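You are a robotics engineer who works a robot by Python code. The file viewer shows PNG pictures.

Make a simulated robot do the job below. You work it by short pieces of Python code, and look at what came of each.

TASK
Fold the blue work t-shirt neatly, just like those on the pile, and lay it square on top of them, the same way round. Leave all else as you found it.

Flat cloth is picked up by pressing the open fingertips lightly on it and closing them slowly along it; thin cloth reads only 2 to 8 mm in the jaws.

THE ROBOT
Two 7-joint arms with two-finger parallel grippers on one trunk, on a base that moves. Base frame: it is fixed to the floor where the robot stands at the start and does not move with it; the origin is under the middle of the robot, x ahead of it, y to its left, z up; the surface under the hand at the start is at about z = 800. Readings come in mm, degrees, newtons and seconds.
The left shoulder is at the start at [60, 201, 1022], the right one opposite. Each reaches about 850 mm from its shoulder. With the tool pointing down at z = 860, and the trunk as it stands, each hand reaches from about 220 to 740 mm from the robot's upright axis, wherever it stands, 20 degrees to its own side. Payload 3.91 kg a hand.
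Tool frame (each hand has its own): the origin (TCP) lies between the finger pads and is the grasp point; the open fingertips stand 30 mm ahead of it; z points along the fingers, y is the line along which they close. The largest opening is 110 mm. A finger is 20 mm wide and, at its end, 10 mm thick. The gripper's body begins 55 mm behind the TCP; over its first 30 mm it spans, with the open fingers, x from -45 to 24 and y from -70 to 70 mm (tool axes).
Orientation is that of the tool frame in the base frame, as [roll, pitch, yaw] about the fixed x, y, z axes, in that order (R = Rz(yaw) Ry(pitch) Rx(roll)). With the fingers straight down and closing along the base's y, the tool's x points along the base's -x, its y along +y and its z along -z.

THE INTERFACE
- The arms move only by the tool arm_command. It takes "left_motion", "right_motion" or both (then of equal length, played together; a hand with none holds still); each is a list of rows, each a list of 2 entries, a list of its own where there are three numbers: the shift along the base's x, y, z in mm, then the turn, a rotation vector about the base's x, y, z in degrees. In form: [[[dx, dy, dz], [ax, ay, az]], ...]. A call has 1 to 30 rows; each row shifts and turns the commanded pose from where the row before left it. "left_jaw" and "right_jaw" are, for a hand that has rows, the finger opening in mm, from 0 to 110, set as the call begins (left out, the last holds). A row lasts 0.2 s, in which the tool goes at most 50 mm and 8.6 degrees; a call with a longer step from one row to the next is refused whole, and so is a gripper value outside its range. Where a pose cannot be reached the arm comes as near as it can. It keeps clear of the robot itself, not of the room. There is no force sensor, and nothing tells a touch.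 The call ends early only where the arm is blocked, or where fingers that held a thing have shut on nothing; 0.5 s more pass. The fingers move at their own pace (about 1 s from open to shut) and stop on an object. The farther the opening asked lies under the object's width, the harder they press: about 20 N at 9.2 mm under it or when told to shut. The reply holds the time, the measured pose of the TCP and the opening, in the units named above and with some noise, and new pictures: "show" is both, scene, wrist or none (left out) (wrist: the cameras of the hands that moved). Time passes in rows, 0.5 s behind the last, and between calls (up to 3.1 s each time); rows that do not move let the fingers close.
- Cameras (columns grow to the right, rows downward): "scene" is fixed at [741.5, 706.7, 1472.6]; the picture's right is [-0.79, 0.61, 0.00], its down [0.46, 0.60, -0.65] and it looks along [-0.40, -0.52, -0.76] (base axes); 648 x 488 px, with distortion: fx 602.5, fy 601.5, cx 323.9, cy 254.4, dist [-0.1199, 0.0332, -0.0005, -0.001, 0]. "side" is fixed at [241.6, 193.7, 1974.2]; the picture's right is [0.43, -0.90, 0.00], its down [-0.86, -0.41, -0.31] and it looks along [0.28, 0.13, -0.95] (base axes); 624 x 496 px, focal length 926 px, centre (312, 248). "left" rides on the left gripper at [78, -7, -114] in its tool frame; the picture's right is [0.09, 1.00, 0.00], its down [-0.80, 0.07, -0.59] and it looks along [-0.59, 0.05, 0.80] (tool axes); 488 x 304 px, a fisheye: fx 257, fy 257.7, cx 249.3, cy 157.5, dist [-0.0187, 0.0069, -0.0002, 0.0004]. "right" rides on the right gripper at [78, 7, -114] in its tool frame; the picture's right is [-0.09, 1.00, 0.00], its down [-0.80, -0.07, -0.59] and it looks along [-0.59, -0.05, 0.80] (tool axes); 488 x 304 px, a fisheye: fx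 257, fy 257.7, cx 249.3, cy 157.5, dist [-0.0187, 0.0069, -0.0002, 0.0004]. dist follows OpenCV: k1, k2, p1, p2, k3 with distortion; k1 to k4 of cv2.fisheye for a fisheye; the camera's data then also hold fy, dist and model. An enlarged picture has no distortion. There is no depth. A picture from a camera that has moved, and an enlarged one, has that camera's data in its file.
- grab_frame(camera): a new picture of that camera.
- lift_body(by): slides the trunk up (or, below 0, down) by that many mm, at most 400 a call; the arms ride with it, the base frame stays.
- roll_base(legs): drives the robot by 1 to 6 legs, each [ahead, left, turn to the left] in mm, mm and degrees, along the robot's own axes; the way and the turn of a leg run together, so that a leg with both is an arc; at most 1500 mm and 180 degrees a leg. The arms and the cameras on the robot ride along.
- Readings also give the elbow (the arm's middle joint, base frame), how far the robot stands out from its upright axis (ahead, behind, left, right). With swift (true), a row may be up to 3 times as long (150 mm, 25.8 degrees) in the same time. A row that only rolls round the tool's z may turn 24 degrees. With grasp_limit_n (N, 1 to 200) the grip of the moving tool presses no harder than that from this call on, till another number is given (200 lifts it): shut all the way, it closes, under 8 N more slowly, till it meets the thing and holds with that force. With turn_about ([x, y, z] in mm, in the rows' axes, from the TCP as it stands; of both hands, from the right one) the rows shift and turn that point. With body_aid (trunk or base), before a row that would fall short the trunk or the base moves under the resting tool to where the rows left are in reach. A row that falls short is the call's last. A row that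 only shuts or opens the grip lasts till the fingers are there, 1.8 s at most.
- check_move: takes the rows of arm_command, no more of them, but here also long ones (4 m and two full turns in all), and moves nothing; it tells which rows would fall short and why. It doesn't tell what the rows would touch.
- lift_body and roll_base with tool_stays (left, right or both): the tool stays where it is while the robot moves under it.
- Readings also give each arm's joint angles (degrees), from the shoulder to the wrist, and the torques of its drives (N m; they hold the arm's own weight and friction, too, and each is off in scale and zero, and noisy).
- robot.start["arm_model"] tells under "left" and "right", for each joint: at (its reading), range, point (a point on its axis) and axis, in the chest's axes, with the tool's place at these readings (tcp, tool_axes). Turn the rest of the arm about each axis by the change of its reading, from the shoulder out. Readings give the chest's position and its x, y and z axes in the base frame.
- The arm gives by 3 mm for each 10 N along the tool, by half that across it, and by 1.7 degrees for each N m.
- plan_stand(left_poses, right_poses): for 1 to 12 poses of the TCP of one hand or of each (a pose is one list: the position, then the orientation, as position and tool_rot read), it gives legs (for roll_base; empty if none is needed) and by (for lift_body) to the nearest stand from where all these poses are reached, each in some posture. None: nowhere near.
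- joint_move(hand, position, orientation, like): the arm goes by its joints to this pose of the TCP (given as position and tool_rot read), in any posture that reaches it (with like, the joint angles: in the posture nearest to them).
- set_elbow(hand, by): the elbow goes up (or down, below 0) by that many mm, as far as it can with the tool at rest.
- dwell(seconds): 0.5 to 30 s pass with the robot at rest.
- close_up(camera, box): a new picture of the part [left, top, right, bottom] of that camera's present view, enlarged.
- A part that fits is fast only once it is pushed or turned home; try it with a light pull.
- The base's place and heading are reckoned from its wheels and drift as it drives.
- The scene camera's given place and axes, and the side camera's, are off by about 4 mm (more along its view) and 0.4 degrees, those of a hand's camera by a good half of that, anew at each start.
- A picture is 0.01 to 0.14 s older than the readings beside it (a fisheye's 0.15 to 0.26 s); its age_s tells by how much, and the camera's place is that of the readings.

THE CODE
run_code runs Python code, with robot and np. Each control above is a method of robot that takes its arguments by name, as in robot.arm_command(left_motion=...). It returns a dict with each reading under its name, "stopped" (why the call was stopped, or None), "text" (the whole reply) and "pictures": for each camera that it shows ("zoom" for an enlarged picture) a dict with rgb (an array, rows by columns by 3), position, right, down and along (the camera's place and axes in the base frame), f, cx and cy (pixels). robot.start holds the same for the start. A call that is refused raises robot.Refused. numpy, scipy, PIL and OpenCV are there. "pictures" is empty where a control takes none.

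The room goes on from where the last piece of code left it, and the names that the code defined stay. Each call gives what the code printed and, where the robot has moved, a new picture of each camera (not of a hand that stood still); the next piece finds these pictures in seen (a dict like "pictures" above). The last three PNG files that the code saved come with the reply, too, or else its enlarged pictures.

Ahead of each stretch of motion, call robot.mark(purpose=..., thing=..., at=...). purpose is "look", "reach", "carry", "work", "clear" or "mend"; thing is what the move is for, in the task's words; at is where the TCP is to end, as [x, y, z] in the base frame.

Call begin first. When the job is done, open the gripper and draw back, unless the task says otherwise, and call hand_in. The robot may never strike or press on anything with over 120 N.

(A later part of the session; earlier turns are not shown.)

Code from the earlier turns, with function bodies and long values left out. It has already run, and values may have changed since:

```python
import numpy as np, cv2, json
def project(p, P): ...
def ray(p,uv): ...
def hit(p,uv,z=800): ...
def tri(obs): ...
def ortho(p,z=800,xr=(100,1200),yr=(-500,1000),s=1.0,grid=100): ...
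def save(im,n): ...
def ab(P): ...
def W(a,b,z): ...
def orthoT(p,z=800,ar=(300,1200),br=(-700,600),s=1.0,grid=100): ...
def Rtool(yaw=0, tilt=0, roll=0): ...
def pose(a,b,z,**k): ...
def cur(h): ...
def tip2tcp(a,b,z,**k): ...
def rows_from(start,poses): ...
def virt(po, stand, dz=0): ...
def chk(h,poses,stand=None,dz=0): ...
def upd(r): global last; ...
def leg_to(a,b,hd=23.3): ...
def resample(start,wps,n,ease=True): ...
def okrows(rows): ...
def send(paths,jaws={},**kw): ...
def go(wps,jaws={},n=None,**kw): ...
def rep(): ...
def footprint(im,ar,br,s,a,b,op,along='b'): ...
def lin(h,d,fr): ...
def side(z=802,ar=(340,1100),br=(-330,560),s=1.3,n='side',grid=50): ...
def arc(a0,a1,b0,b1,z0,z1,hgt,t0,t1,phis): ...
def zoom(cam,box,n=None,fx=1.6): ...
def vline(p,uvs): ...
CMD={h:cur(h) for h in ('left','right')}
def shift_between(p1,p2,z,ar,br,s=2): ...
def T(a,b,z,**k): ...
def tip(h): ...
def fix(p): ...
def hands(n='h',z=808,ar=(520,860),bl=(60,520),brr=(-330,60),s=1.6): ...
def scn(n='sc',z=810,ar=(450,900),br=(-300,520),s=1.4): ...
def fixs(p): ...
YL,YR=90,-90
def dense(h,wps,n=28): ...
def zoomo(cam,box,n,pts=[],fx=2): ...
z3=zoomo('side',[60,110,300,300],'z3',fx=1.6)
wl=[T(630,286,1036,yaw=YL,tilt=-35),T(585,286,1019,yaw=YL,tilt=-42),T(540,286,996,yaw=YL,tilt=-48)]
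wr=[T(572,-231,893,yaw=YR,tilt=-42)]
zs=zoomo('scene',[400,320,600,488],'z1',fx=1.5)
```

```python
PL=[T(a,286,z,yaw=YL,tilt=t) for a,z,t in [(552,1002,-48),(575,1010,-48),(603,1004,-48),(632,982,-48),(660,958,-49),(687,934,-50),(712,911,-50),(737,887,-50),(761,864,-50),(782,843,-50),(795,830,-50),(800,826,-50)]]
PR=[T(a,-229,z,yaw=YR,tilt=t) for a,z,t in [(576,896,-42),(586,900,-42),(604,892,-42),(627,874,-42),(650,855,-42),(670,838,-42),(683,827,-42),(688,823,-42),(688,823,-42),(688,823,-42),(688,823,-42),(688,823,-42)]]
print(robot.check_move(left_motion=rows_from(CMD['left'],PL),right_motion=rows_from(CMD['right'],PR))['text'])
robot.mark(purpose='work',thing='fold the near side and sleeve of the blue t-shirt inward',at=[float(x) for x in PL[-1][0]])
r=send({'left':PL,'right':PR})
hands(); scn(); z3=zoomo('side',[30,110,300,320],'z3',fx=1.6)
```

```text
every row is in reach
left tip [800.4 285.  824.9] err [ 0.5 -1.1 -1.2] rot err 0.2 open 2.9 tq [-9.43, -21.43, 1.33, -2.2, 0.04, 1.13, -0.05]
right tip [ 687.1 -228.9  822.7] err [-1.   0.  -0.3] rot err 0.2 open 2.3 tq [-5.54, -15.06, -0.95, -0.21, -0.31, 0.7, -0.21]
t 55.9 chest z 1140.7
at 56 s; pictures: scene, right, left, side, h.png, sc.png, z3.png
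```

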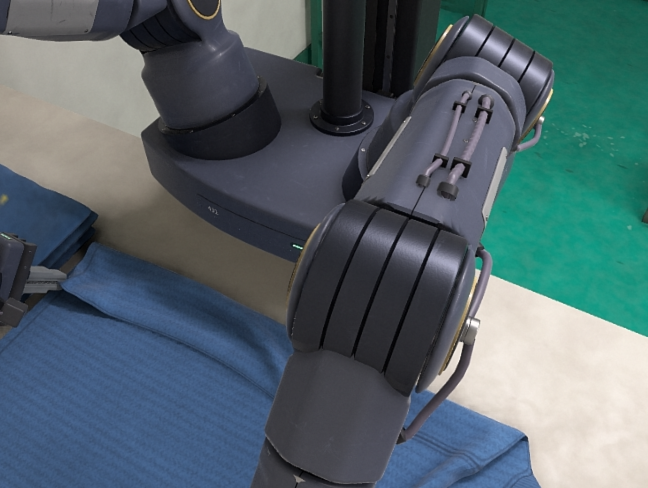

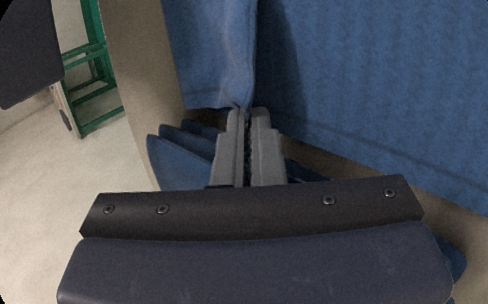

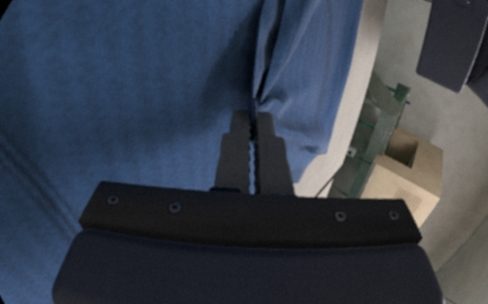

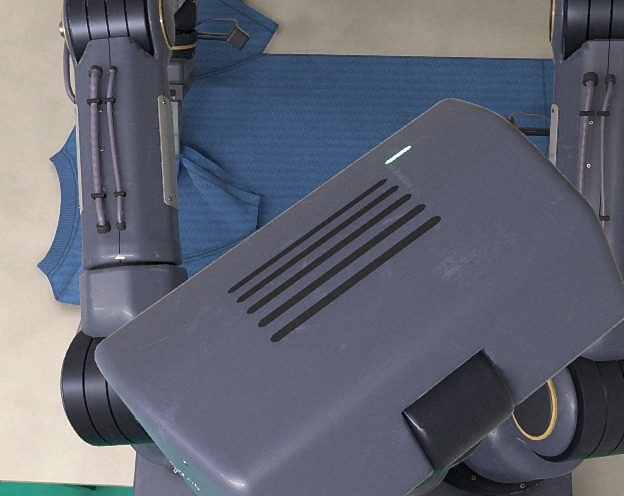

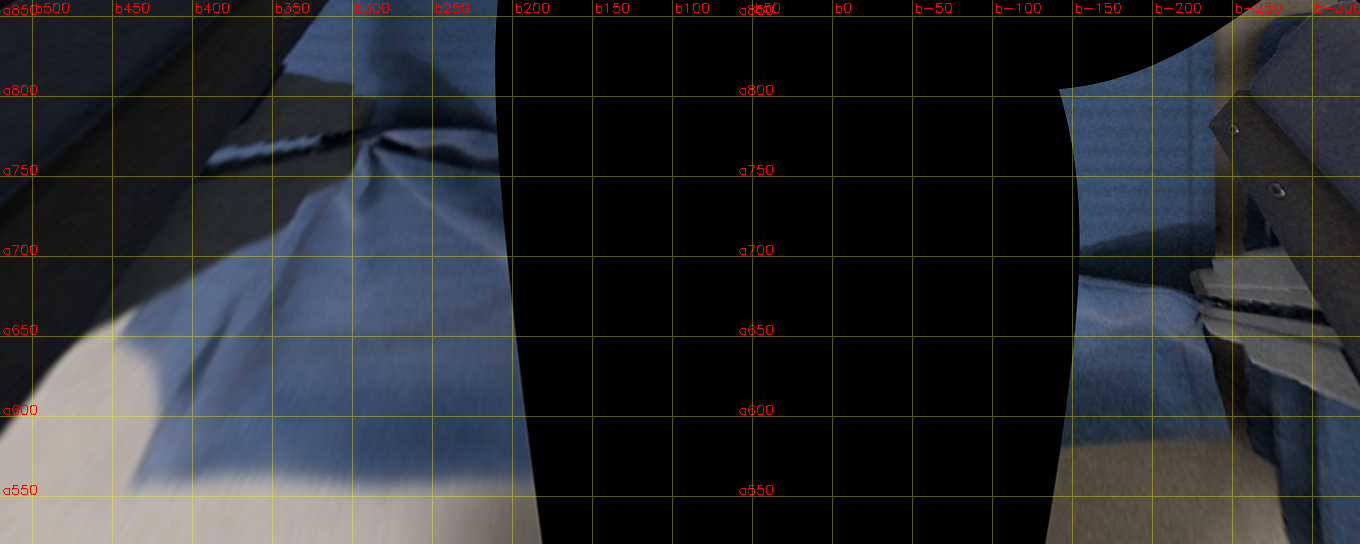

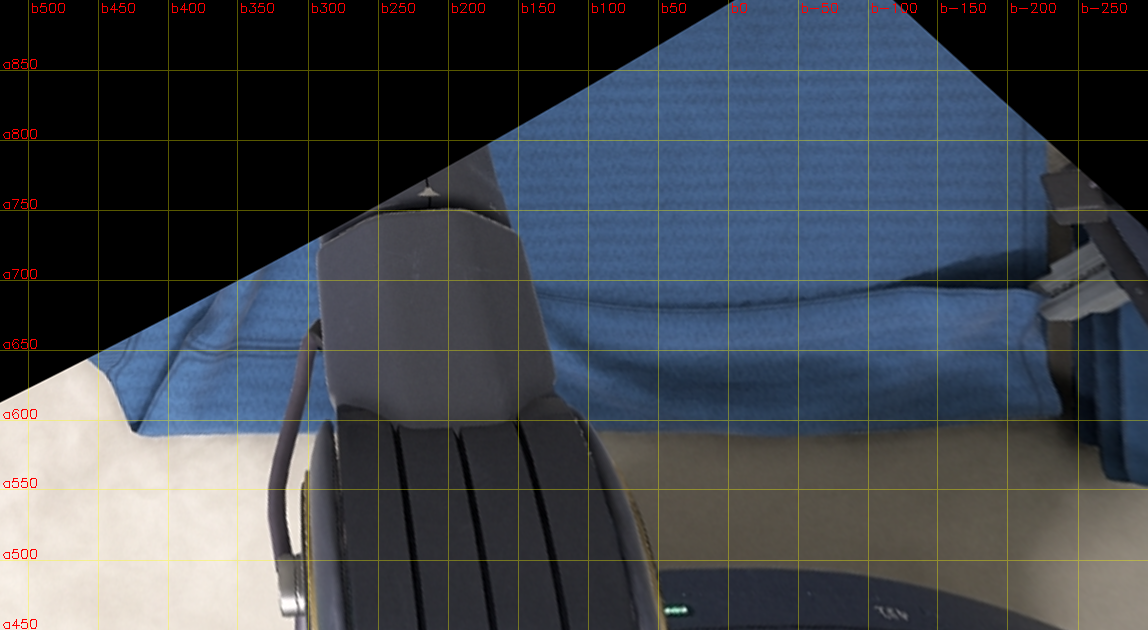

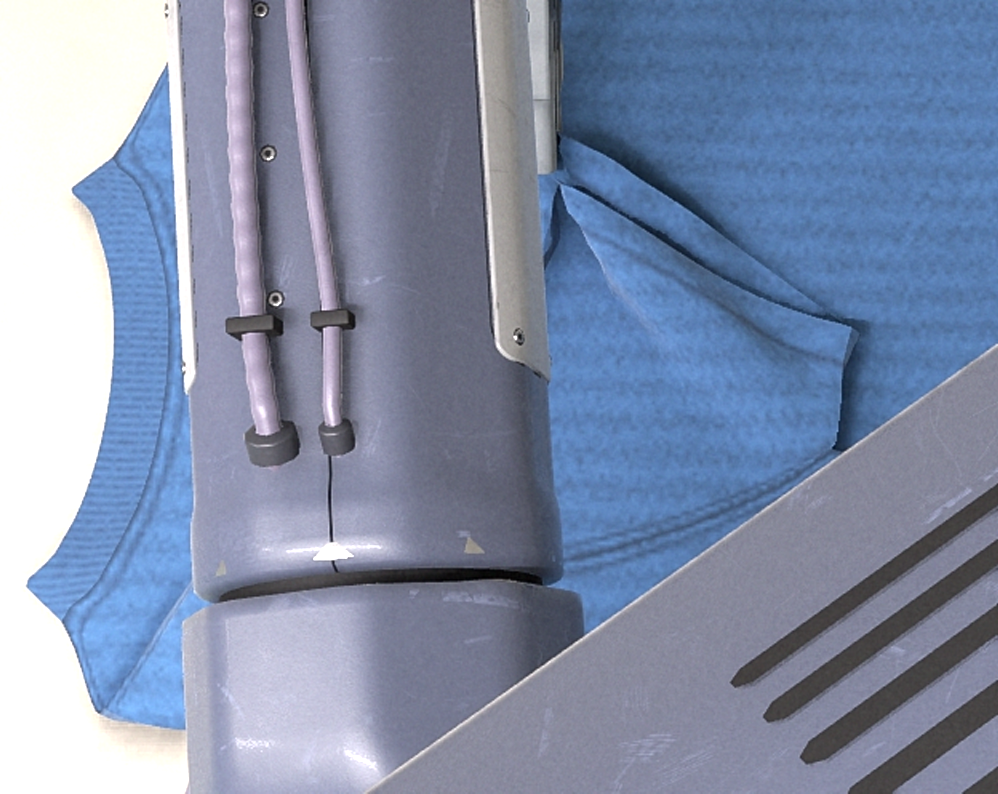

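```python
r=go({'left':[T(809,286,820,yaw=YL,tilt=-50)],'right':[T(692,-229,818,yaw=YR,tilt=-42)]},n=1)
robot.mark(purpose='clear',thing='near side of the blue t-shirt',at=[float(x) for x in T(900,282,880,yaw=YL,tilt=-20)[0]])
PL=[T(a,b,z,yaw=YL,tilt=t) for a,b,z,t in [(809,286,820,-50),(809,286,821,-50),(813,286,824,-50),(828,286,833,-48),(852,285,850,-41),(880,284,866,-33),(905,282,876,-25),(925,280,880,-18)]]
PR=[T(a,b,z,yaw=YR,tilt=t) for a,b,z,t in [(692,-229,818,-42),(692,-229,819,-42),(696,-229,822,-42),(712,-226,832,-40),(742,-220,850,-34),(778,-214,866,-27),(812,-210,876,-20),(840,-208,880,-14)]]
print(robot.check_move(left_motion=rows_from(CMD['left'],PL),right_motion=rows_from(CMD['right'],PR))['text'])
r=send({'left':PL,'right':PR},jaws={'left':18,'right':18})
hands(ar=(560,1140),bl=(120,520),brr=(-330,-60),s=1.5); scn(); z3=zoomo('side',[30,0,330,320],'z3',fx=1.6)
```

```text
left tip [810.1 284.7 819.2] err [ 1.1 -1.5 -0.9] rot err 0.2 open 3.2 tq [-9.01, -21.55, 1.37, -2.41, 0.13, 1.07, -0.09]
right tip [ 691.6 -229.   818. ] err [-0.4 -0.1  0. ] rot err 0.2 open 2.3 tq [-5.56, -15.98, -1.2, -0.16, -0.34, 0.53, -0.24]
t 56.4 chest z 1140.7
every row is in reach
left tip [925.5 279.6 879. ] err [ 0.5 -0.4 -1. ] rot err 0.2 open 18.0 tq [-9.4, -21.01, 2.09, -3.54, 0.19, 0.74, -0.05]
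right tip [ 839.3 -208.3  880. ] err [-0.6 -0.2 -0. ] rot err 0.3 open 18.3 tq [-6.35, -15.72, -0.28, -2.76, -0.28, 0.26, -0.14]
t 59.9 chest z 1139.4
at 60 s; pictures: scene, right, left, side, h.png, sc.png, z3.png
```

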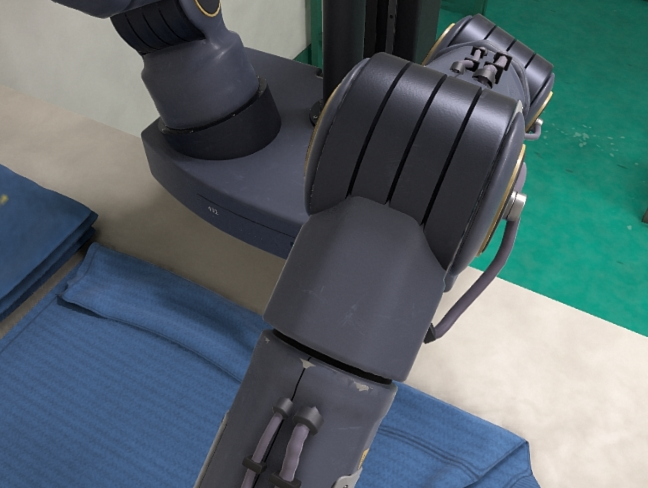

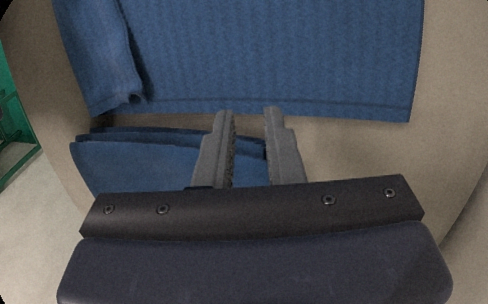

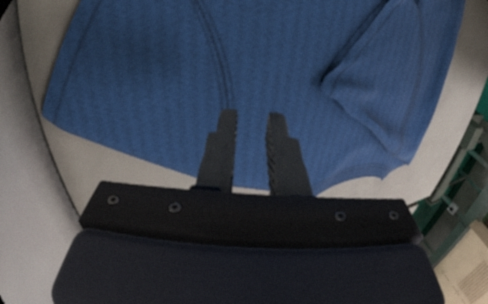

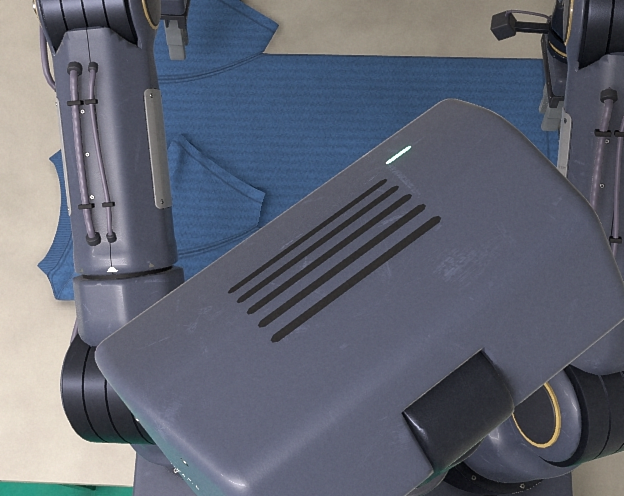

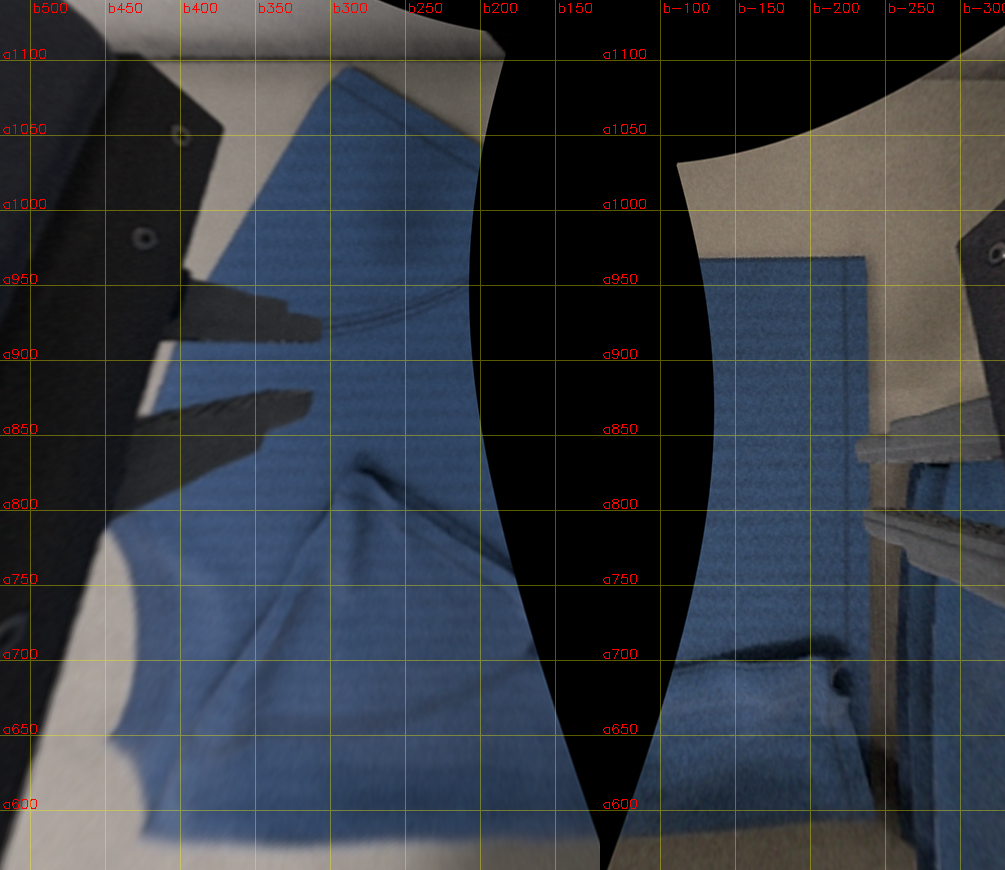

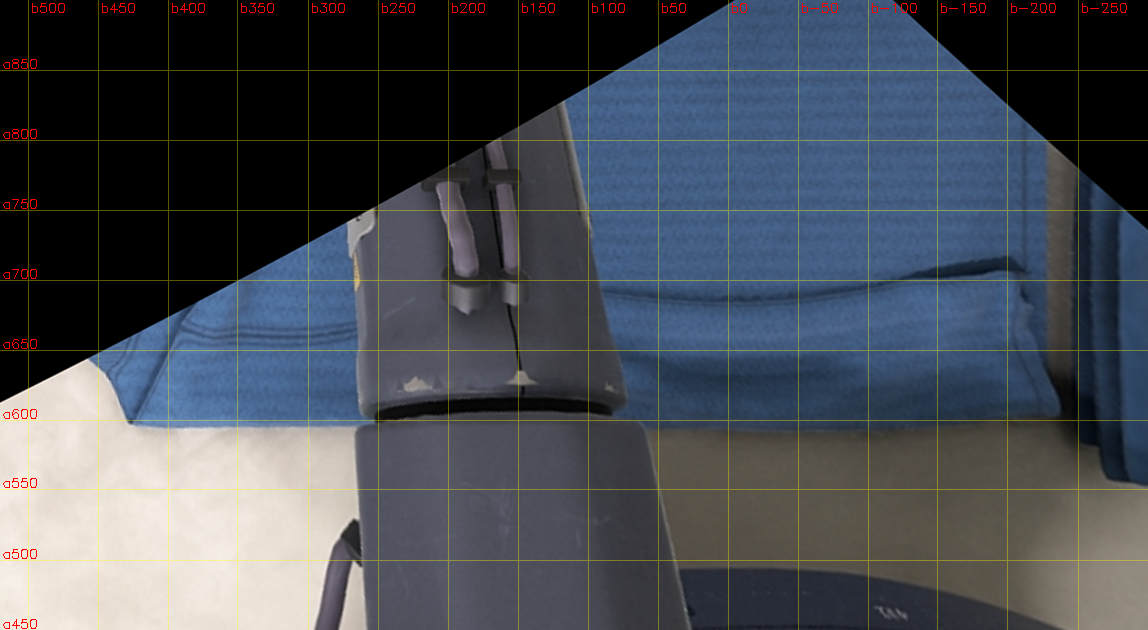

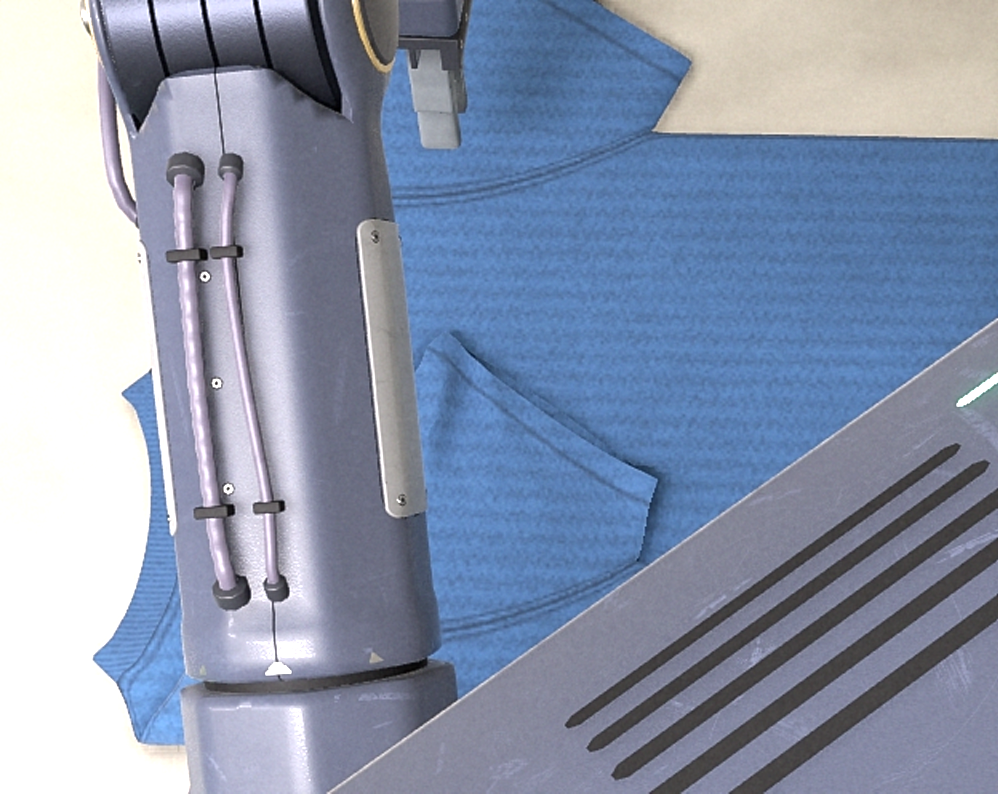

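```python
l,rr=hands(z=802,ar=(900,1140),bl=(180,400),brr=(-300,-100),s=3)
p=robot.grab_frame(camera='side')['pictures']['side']
print('side',ab(hit(p,[[279,25],[264,54],[37,266],[48.5,158],[55,299.5]],802)))
print('left tip',ab(hit(l,[[42,113]],802)),'right corner',ab(hit(rr,[[409.5,122]],802)))
L=[T(1050,273,830,yaw=YL),T(1050,273,799,yaw=YL),T(960,273,900,yaw=YL),T(865,273,975,yaw=YL),T(760,273,890,yaw=YL,tilt=20),T(690,273,822,yaw=YL,tilt=28)]
Rr=[T(950,-218,830,yaw=YR),T(950,-218,799,yaw=YR),T(870,-218,870,yaw=YR),T(800,-218,818,yaw=YR,tilt=45)]
print(chk('left',dense('left',L,30))); print(chk('right',dense('right',Rr,20)))
for t in (35,45): print(t,chk('left',dense('left',L[:-2]+[T(760,273,890,yaw=YL,tilt=25),T(690,273,822,yaw=YL,tilt=t)],30))[:200])
```

```text
side [[1018.3  160.3  802. ]
 [ 970.1  179.2  802. ]
 [ 640.9  461.1  802. ]
 [ 796.3  466.2  802. ]
 [ 596.3  431.5  802. ]]
left tip [[1098.4  289.5  802. ]] right corner [[ 973.5 -239.2  802. ]]
every row is in reach
every row is in reach
35 left hand would fall short: row 30 (row 30: the arm would meet the robot's body; short by 15.0 mm and 1.0 degrees; the last pose is in reach with the trunk moved by -250.0 mm; with body_aid the robot 
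45 left hand would fall short: row 29, 30 (row 29: the arm would meet the robot's body; short by 14.0 mm and 3.0 degrees; the last pose is in reach with the trunk moved by -300.0 mm; with body_aid the ro
at 60 s; pictures: scene, side, h.png
```

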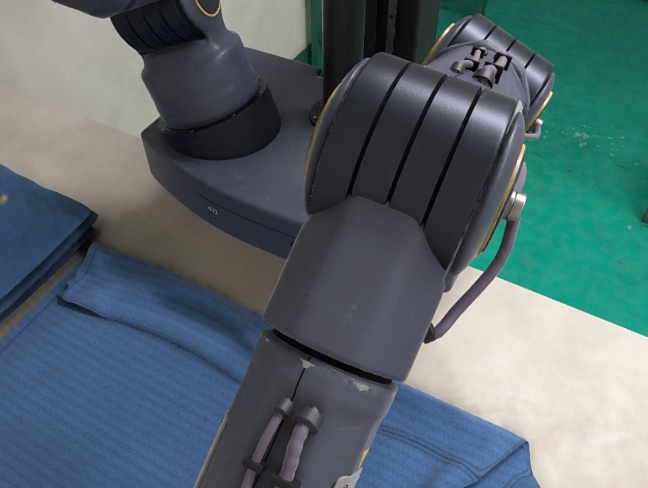

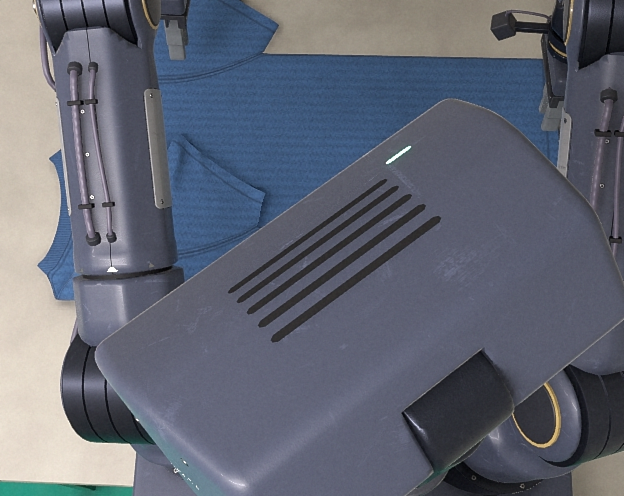

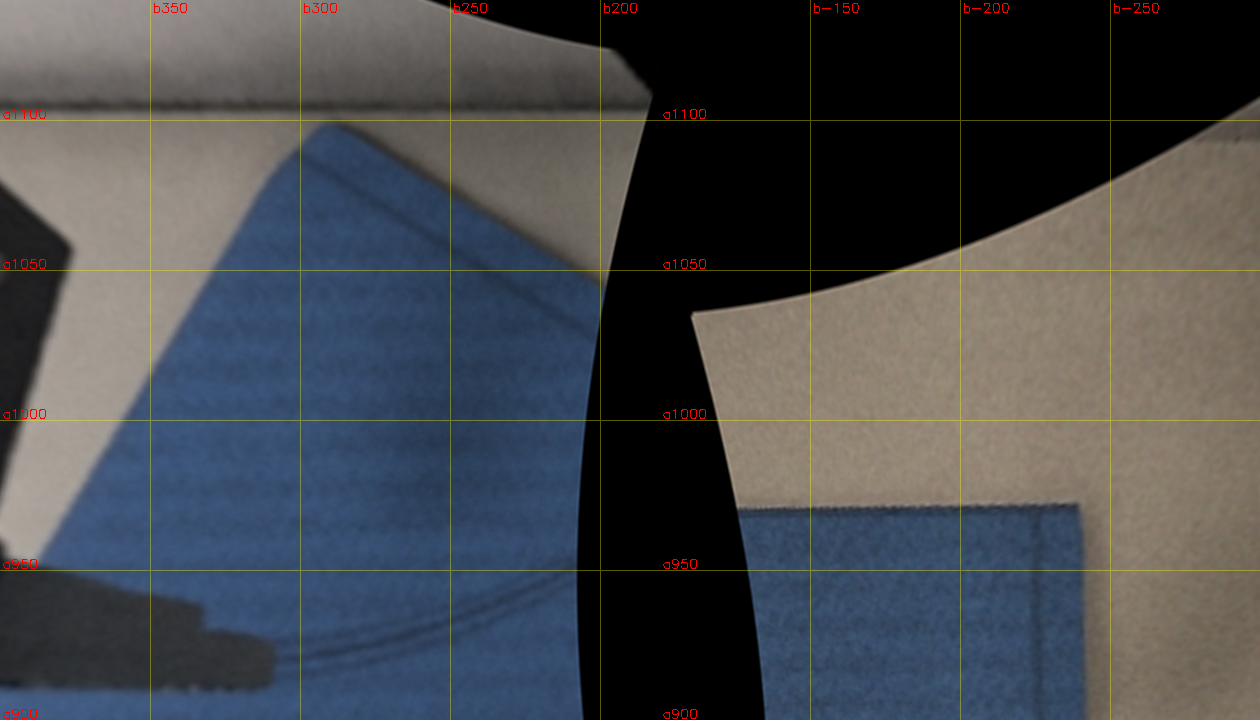

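```python
robot.mark(purpose='reach',thing='far sleeve and hem corner of the blue t-shirt',at=[float(x) for x in T(1047,274,800,yaw=YL)[0]])
r=go({'left':[T(1010,276,860,yaw=YL,tilt=4),T(1046,274,818,yaw=YL,tilt=2)],'right':[T(920,-218,858,yaw=YR,tilt=-3),T(948,-222,818,yaw=YR)]},jaws={'left':28,'right':26},n=6)
l=fix(robot.grab_frame(camera='left')['pictures']['left']); rr=fix(robot.grab_frame(camera='right')['pictures']['right'])
i1=footprint(orthoT(l,802,(980,1130),(190,360),3.5,20),(980,1130),(190,360),3.5,1047,274,28,'a')
i2=footprint(orthoT(rr,802,(880,1030),(-290,-130),3.5,20),(880,1030),(-290,-130),3.5,948,-222,26,'a')
save(np.hstack([i1,i2]),'fp')
```

```text
left tip [1047.4  273.4  817.4] err [ 1.5 -0.5 -0.6] rot err 0.2 open 28.1 tq [-9.82, -22.24, 1.59, -4.21, 0.18, 0.19, -0.11]
right tip [ 947.5 -222.   817.7] err [-0.6  0.1 -0.3] rot err 0.3 open 26.1 tq [-6.13, -18.06, -0.38, -3.35, -0.11, -0.09, -0.2]
t 62.1 chest z 1139.5
at 62 s; pictures: scene, right, left, side, fp.png
```

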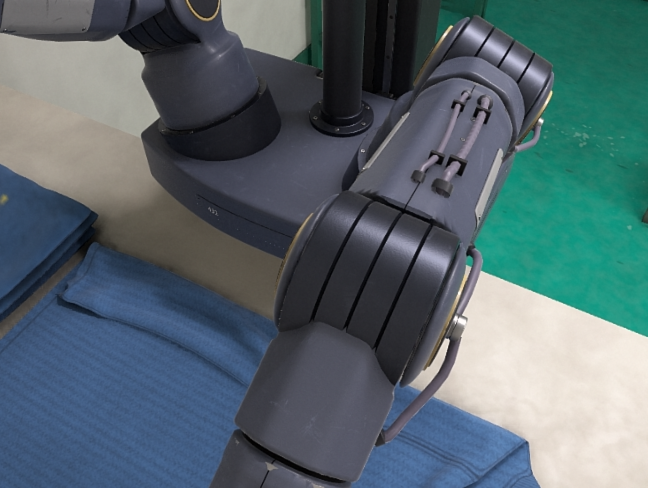

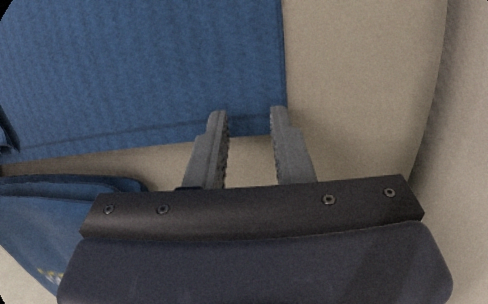

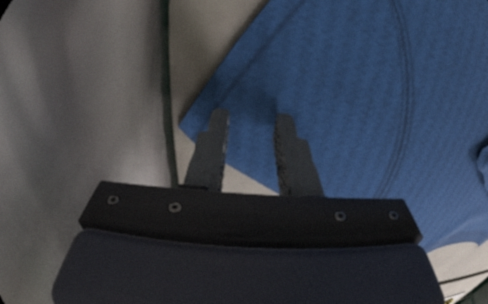

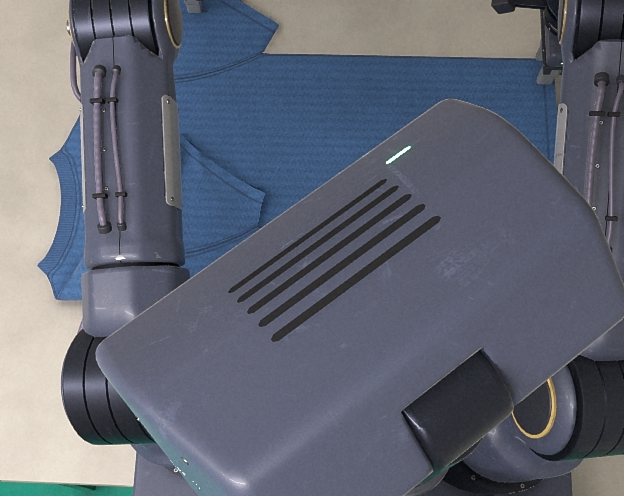

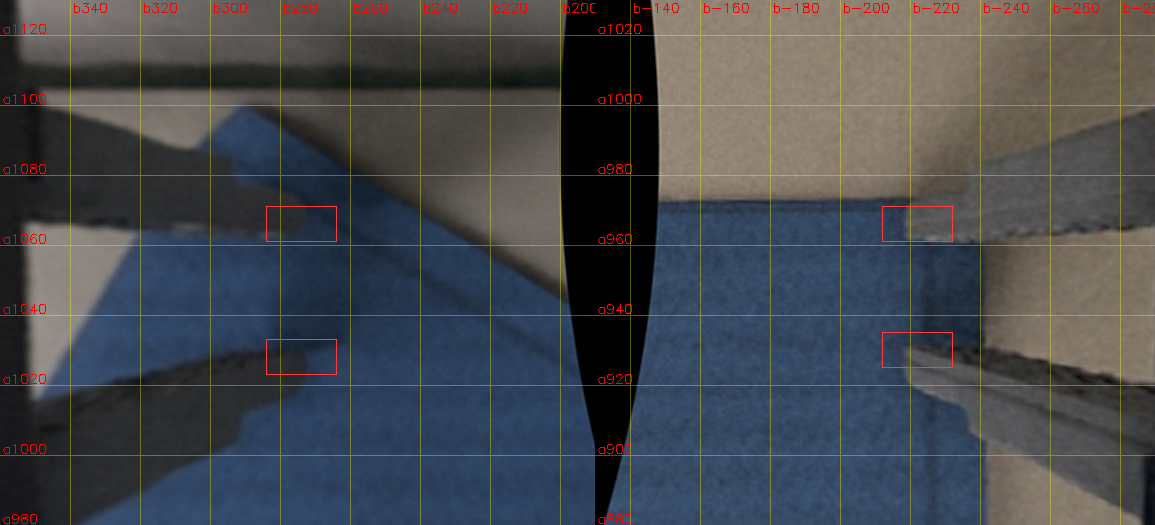

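```python
r=go({'left':[T(1046,277,808,yaw=YL),T(1046,277,800.3,yaw=YL)],'right':[T(949,-226,808,yaw=YR),T(949,-226,799.8,yaw=YR)]},n=3)
eL=(cur('left')[0]-CMD['left'][0])[2]; eR=(cur('right')[0]-CMD['right'][0])[2]; print(eL,eR)
if eL>1.0 and eR>1.0:
    fr=[0.05,0.35,0.7,1,1,1]
    r=send({'left':lin('left',(-12,0,0),fr),'right':lin('right',(-11,0,0),fr)},jaws={'left':0,'right':0},grasp_limit_n=7)
zl2=zoomo('left',[130,0,370,200],'z1',fx=1.6); zr2=zoomo('right',[130,0,370,200],'z2',fx=1.6)
```

```text
left tip [1047.3  276.7  803.1] err [ 1.2 -0.4  2.8] rot err 0.2 open 28.1 tq [-7.93, -19.55, 1.61, -3.52, 0.12, -0.24, -0.1]
right tip [ 948.7 -226.4  802.3] err [-0.4 -0.3  2.5] rot err 0.4 open 26.4 tq [-6.23, -15.28, -0.1, -2.73, -0.06, -0.18, -0.15]
t 63.1 chest z 1139.8
2.800000000000068 2.5
left tip [1036.5  276.5  803.1] err [ 2.4 -0.5  2.8] rot err 0.2 open 3.8 tq [-8.1, -17.28, 1.64, -2.16, 0.25, 0.64, -0.1]
right tip [ 939.6 -226.3  802.4] err [ 1.5 -0.2  2.6] rot err 0.5 open 5.2 tq [-5.58, -14.34, -0.16, -1.19, -0.08, 0.2, -0.21]
t 66.9 chest z 1139.5
at 67 s; pictures: scene, right, left, side, z1.png, z2.png
```

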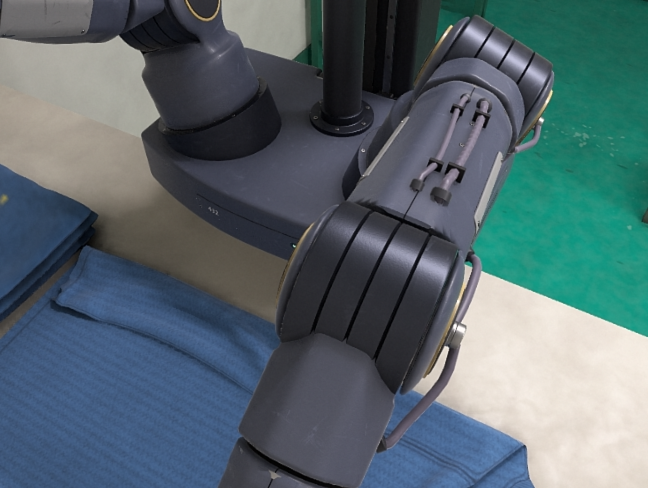

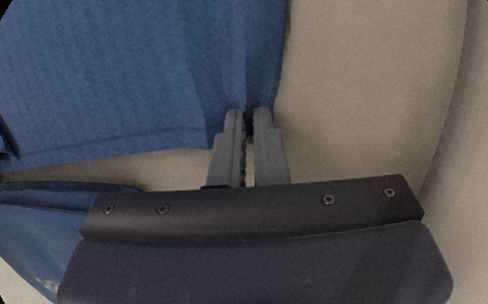

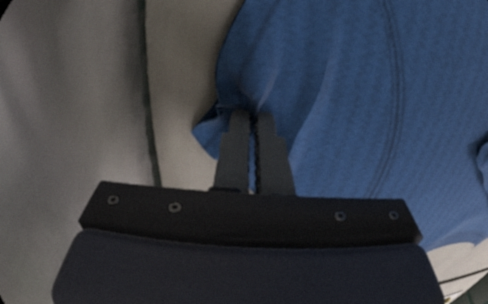

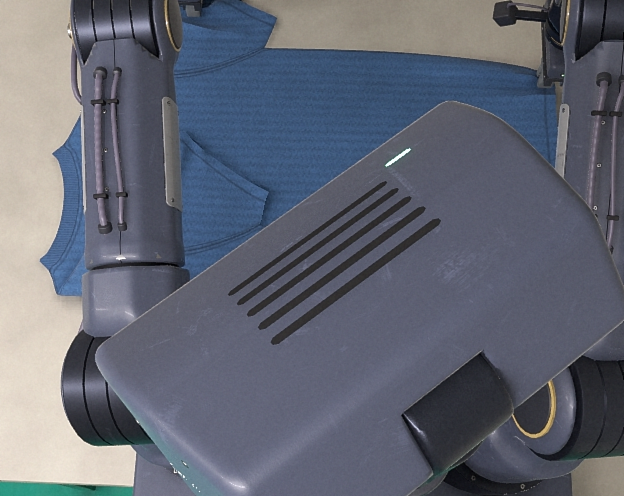

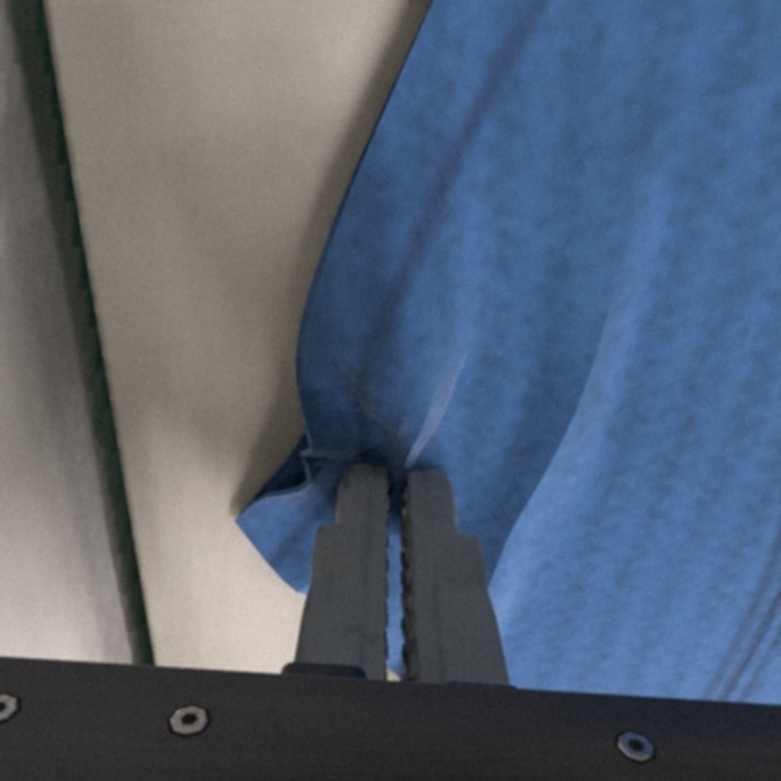

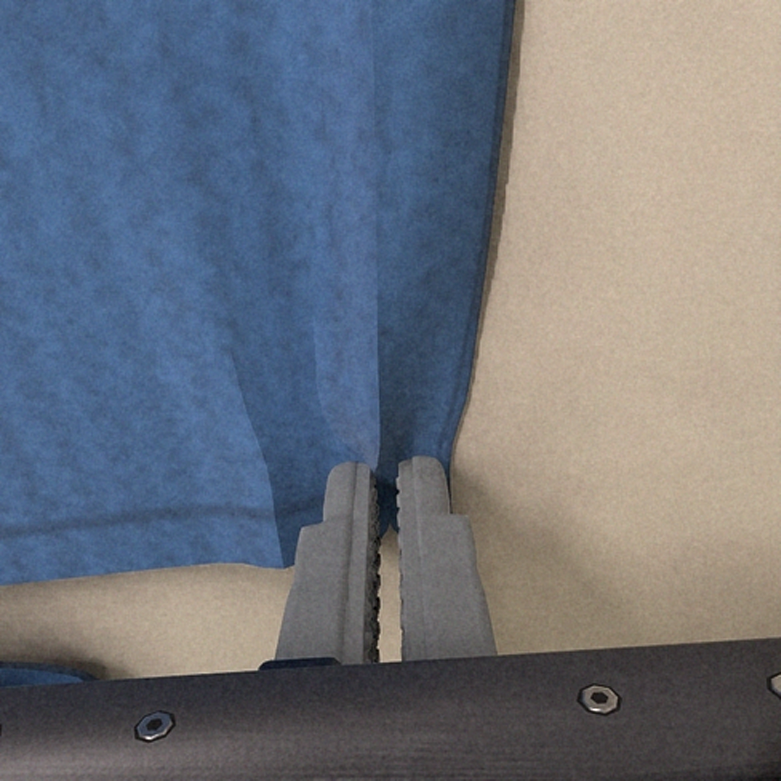

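```python
p=side(ar=(540,1100),z=805); q=fixs(robot.grab_frame(camera='scene')['pictures']['scene'])
save(orthoT(q,808,(520,820),(-300,520),1.5,25),'sc')
print('side',ab(hit(p,[[277,18],[266,48],[40,260],[52,152],[58,295],[75,296]],804)))
```

```text
side [[1028.5  163.6  804. ]
 [ 978.7  176.7  804. ]
 [ 648.8  457.6  804. ]
 [ 804.5  461.9  804. ]
 [ 602.   427.7  804. ]
 [ 601.6  405.3  804. ]]
at 67 s; pictures: side.png, sc.png
```

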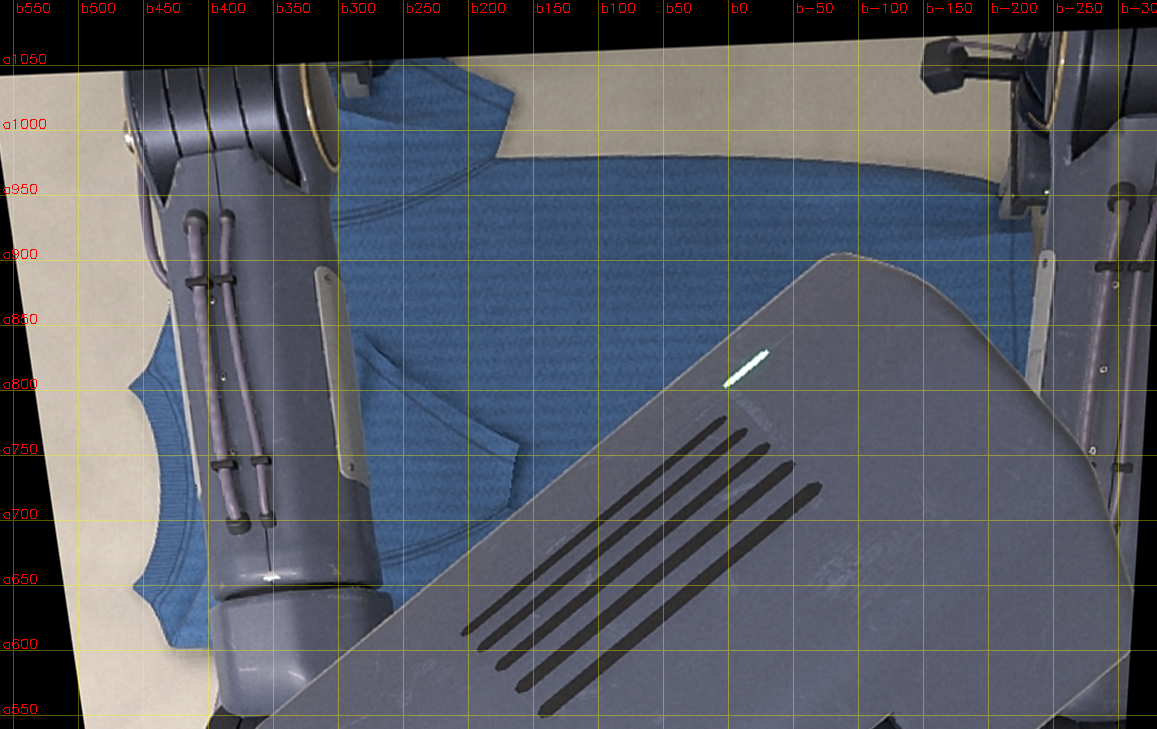

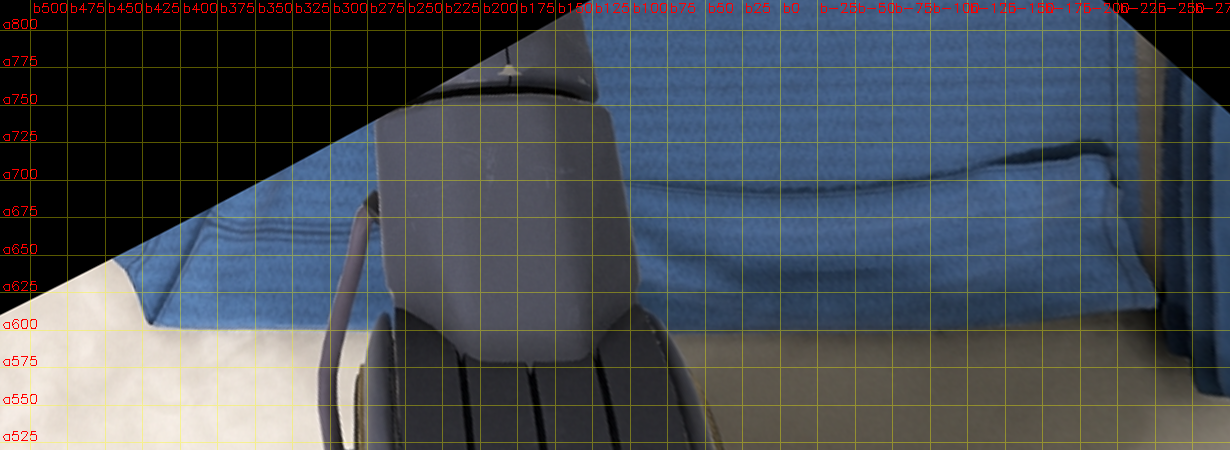

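```python
PL=[T(a,277,z,yaw=YL,tilt=t) for a,z,t in [(1035,808,0),(1029,826,0),(1014,856,0),(990,888,0),(958,918,1),(922,938,3),(886,944,7),(852,934,11),(822,912,15),(795,888,19),(770,864,23),(750,845,26),(738,833,28),(733,826,28)]]
PR=[T(a,-225,z,yaw=YR,tilt=t) for a,z,t in [(938,805,0),(937,811,0),(933,821,0),(926,832,1),(916,843,3),(903,851,7),(889,853,12),(875,849,18),(864,842,24),(855,834,30),(848,827,35),(844,823,38),(842,821,38),(842,821,38)]]
print(robot.check_move(left_motion=rows_from(CMD['left'],PL),right_motion=rows_from(CMD['right'],PR))['text'])
robot.mark(purpose='work',thing='fold the far side and sleeve of the blue t-shirt inward',at=[float(x) for x in PL[-1][0]])
r=send({'left':PL,'right':PR},grasp_limit_n=20)
p=side(ar=(540,1100),z=808); hands(ar=(620,1000),bl=(120,520),brr=(-330,-60),s=1.8); zs=zoomo('scene',[0,220,400,488],'z1',fx=1.8)
```

```text
every row is in reach
left tip [733.4 276.4 825.6] err [ 0.5 -0.6 -0.4] rot err 0.2 open 2.9 tq [-5.44, -12.1, 0.27, 0.94, 0.06, -0.36, -0.05]
right tip [ 841.7 -225.2  821.1] err [-0.1 -0.2  0.2] rot err 0.3 open 2.9 tq [-5.36, -14.38, 2.48, 0.34, -0.33, -0.68, -0.21]
t 70.1 chest z 1139.6
at 70 s; pictures: scene, right, left, side, side.png, h.png, z1.png
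```

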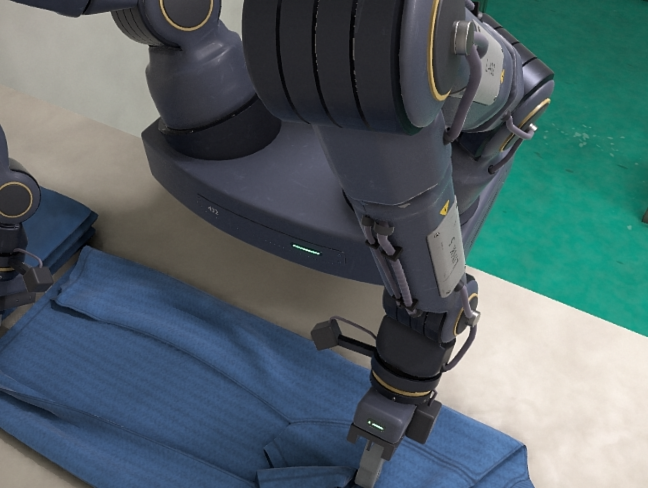

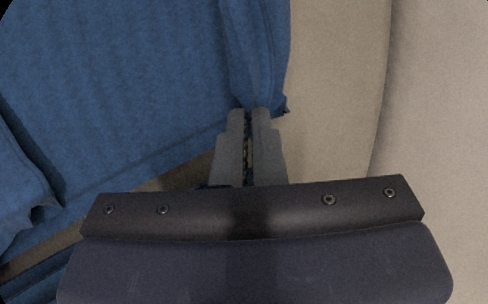

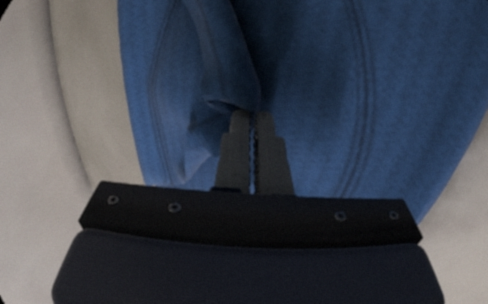

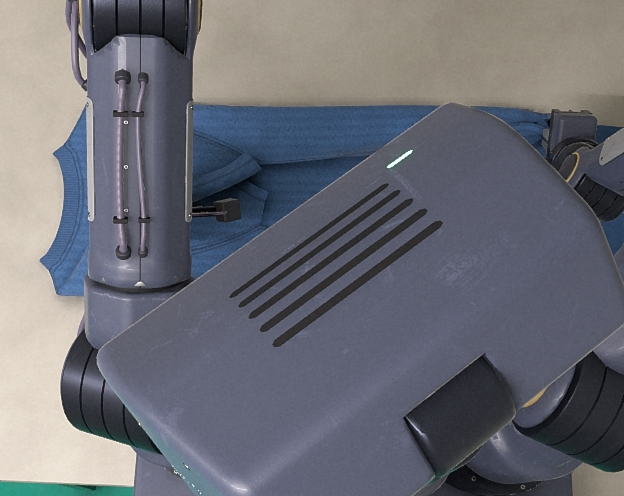

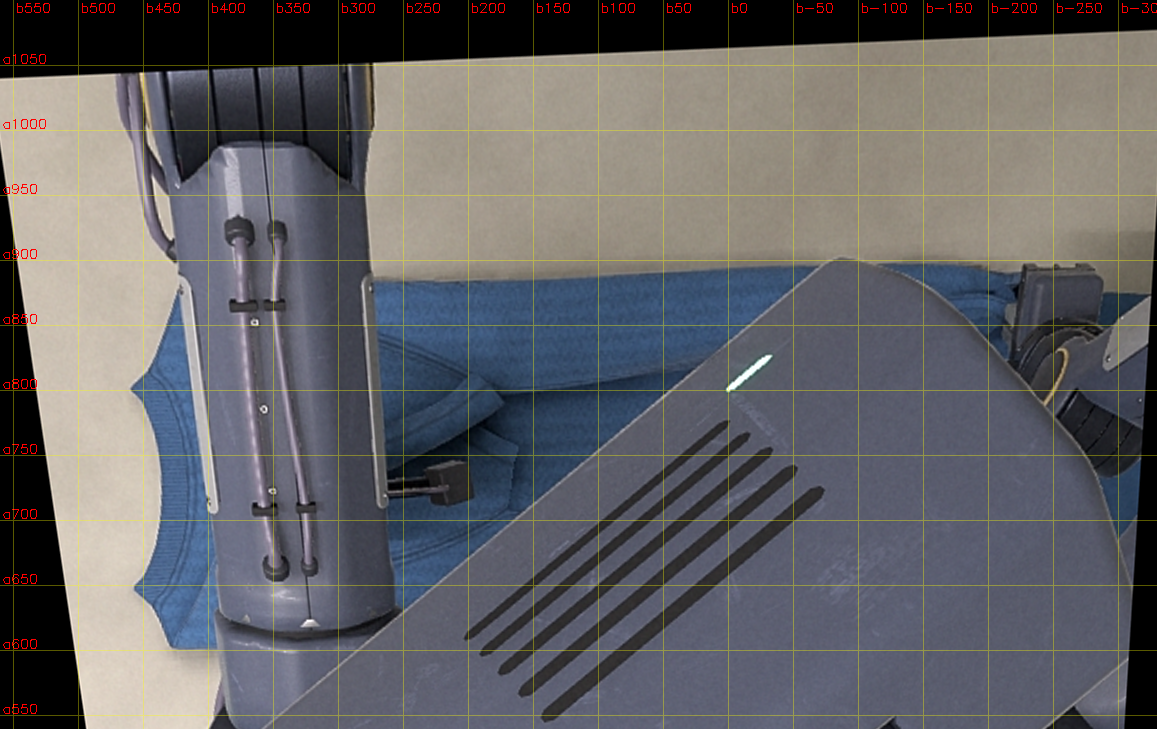

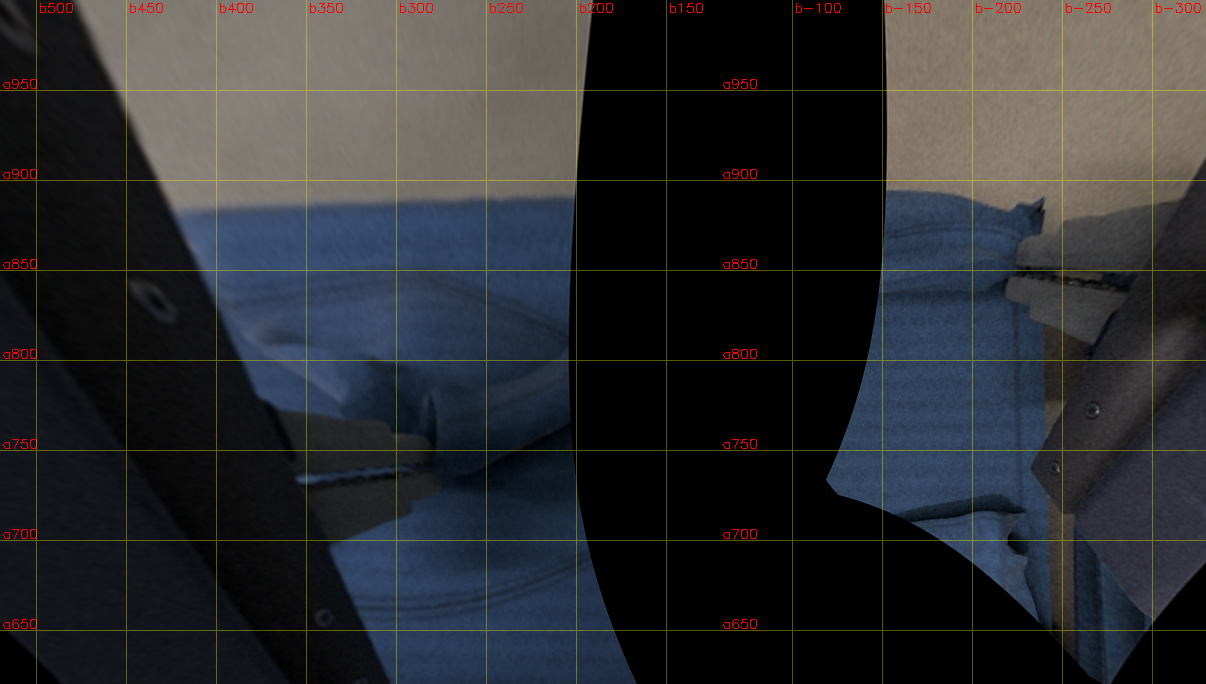

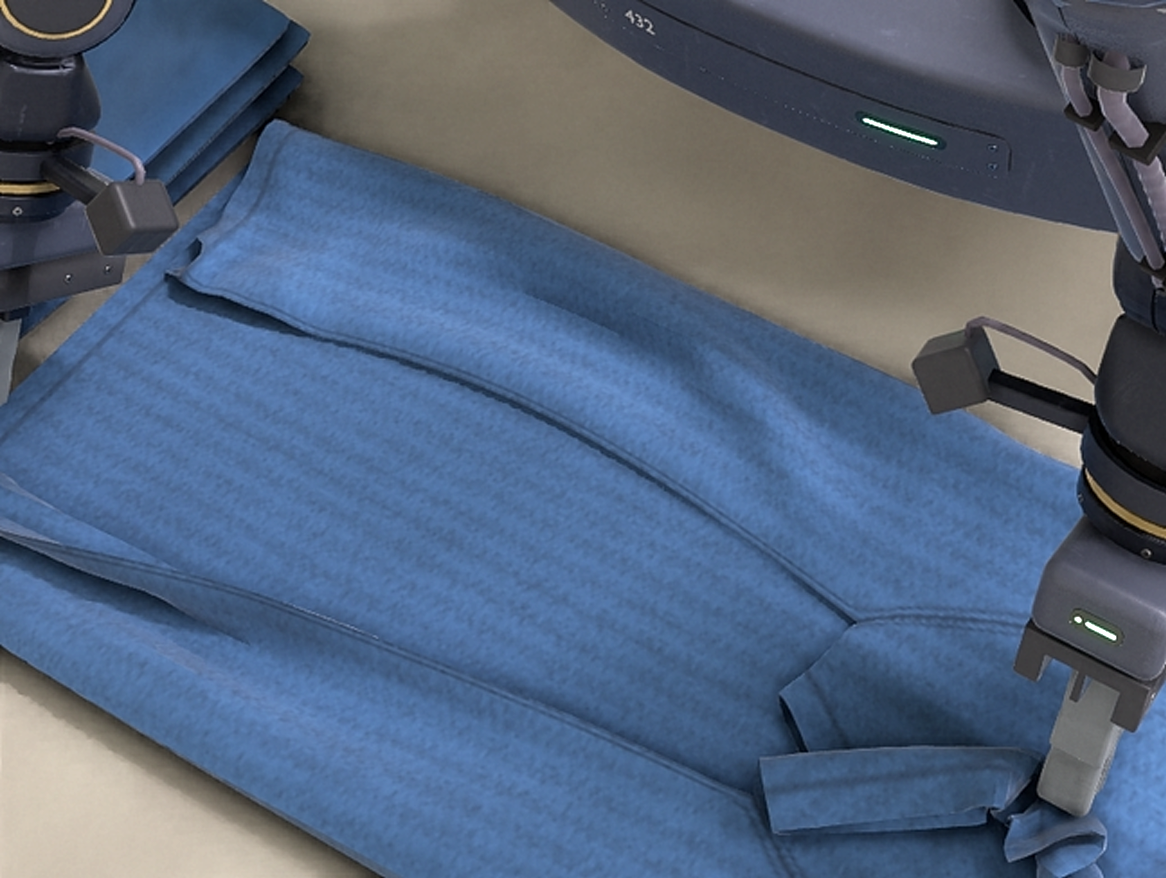

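```python
r=go({'left':[T(738,282,870,yaw=YL,tilt=28),T(738,287,908,yaw=YL,tilt=28)],'right':[T(836,-227,836,yaw=YR,tilt=38),T(828,-228,848,yaw=YR,tilt=40)]},n=4)
p=side(ar=(540,1100),z=808); zs=zoomo('scene',[0,220,400,488],'z1',fx=1.8); hands(ar=(620,1000),bl=(120,520),brr=(-330,-60),s=1.8)
```

```text
left tip [738.1 286.4 907.2] err [ 0.2 -0.7 -0.7] rot err 0.3 open 2.9 tq [-4.53, -7.89, 0.73, -0.41, 0.29, -0.71, -0.11]
right tip [ 828.  -227.9  847.9] err [-0.1  0.1 -0.2] rot err 0.2 open 2.9 tq [-4.18, -12.64, 2.61, 0.63, -0.41, -0.82, -0.16]
t 71.8 chest z 1140.0
at 72 s; pictures: scene, right, left, side, side.png, z1.png, h.png
```

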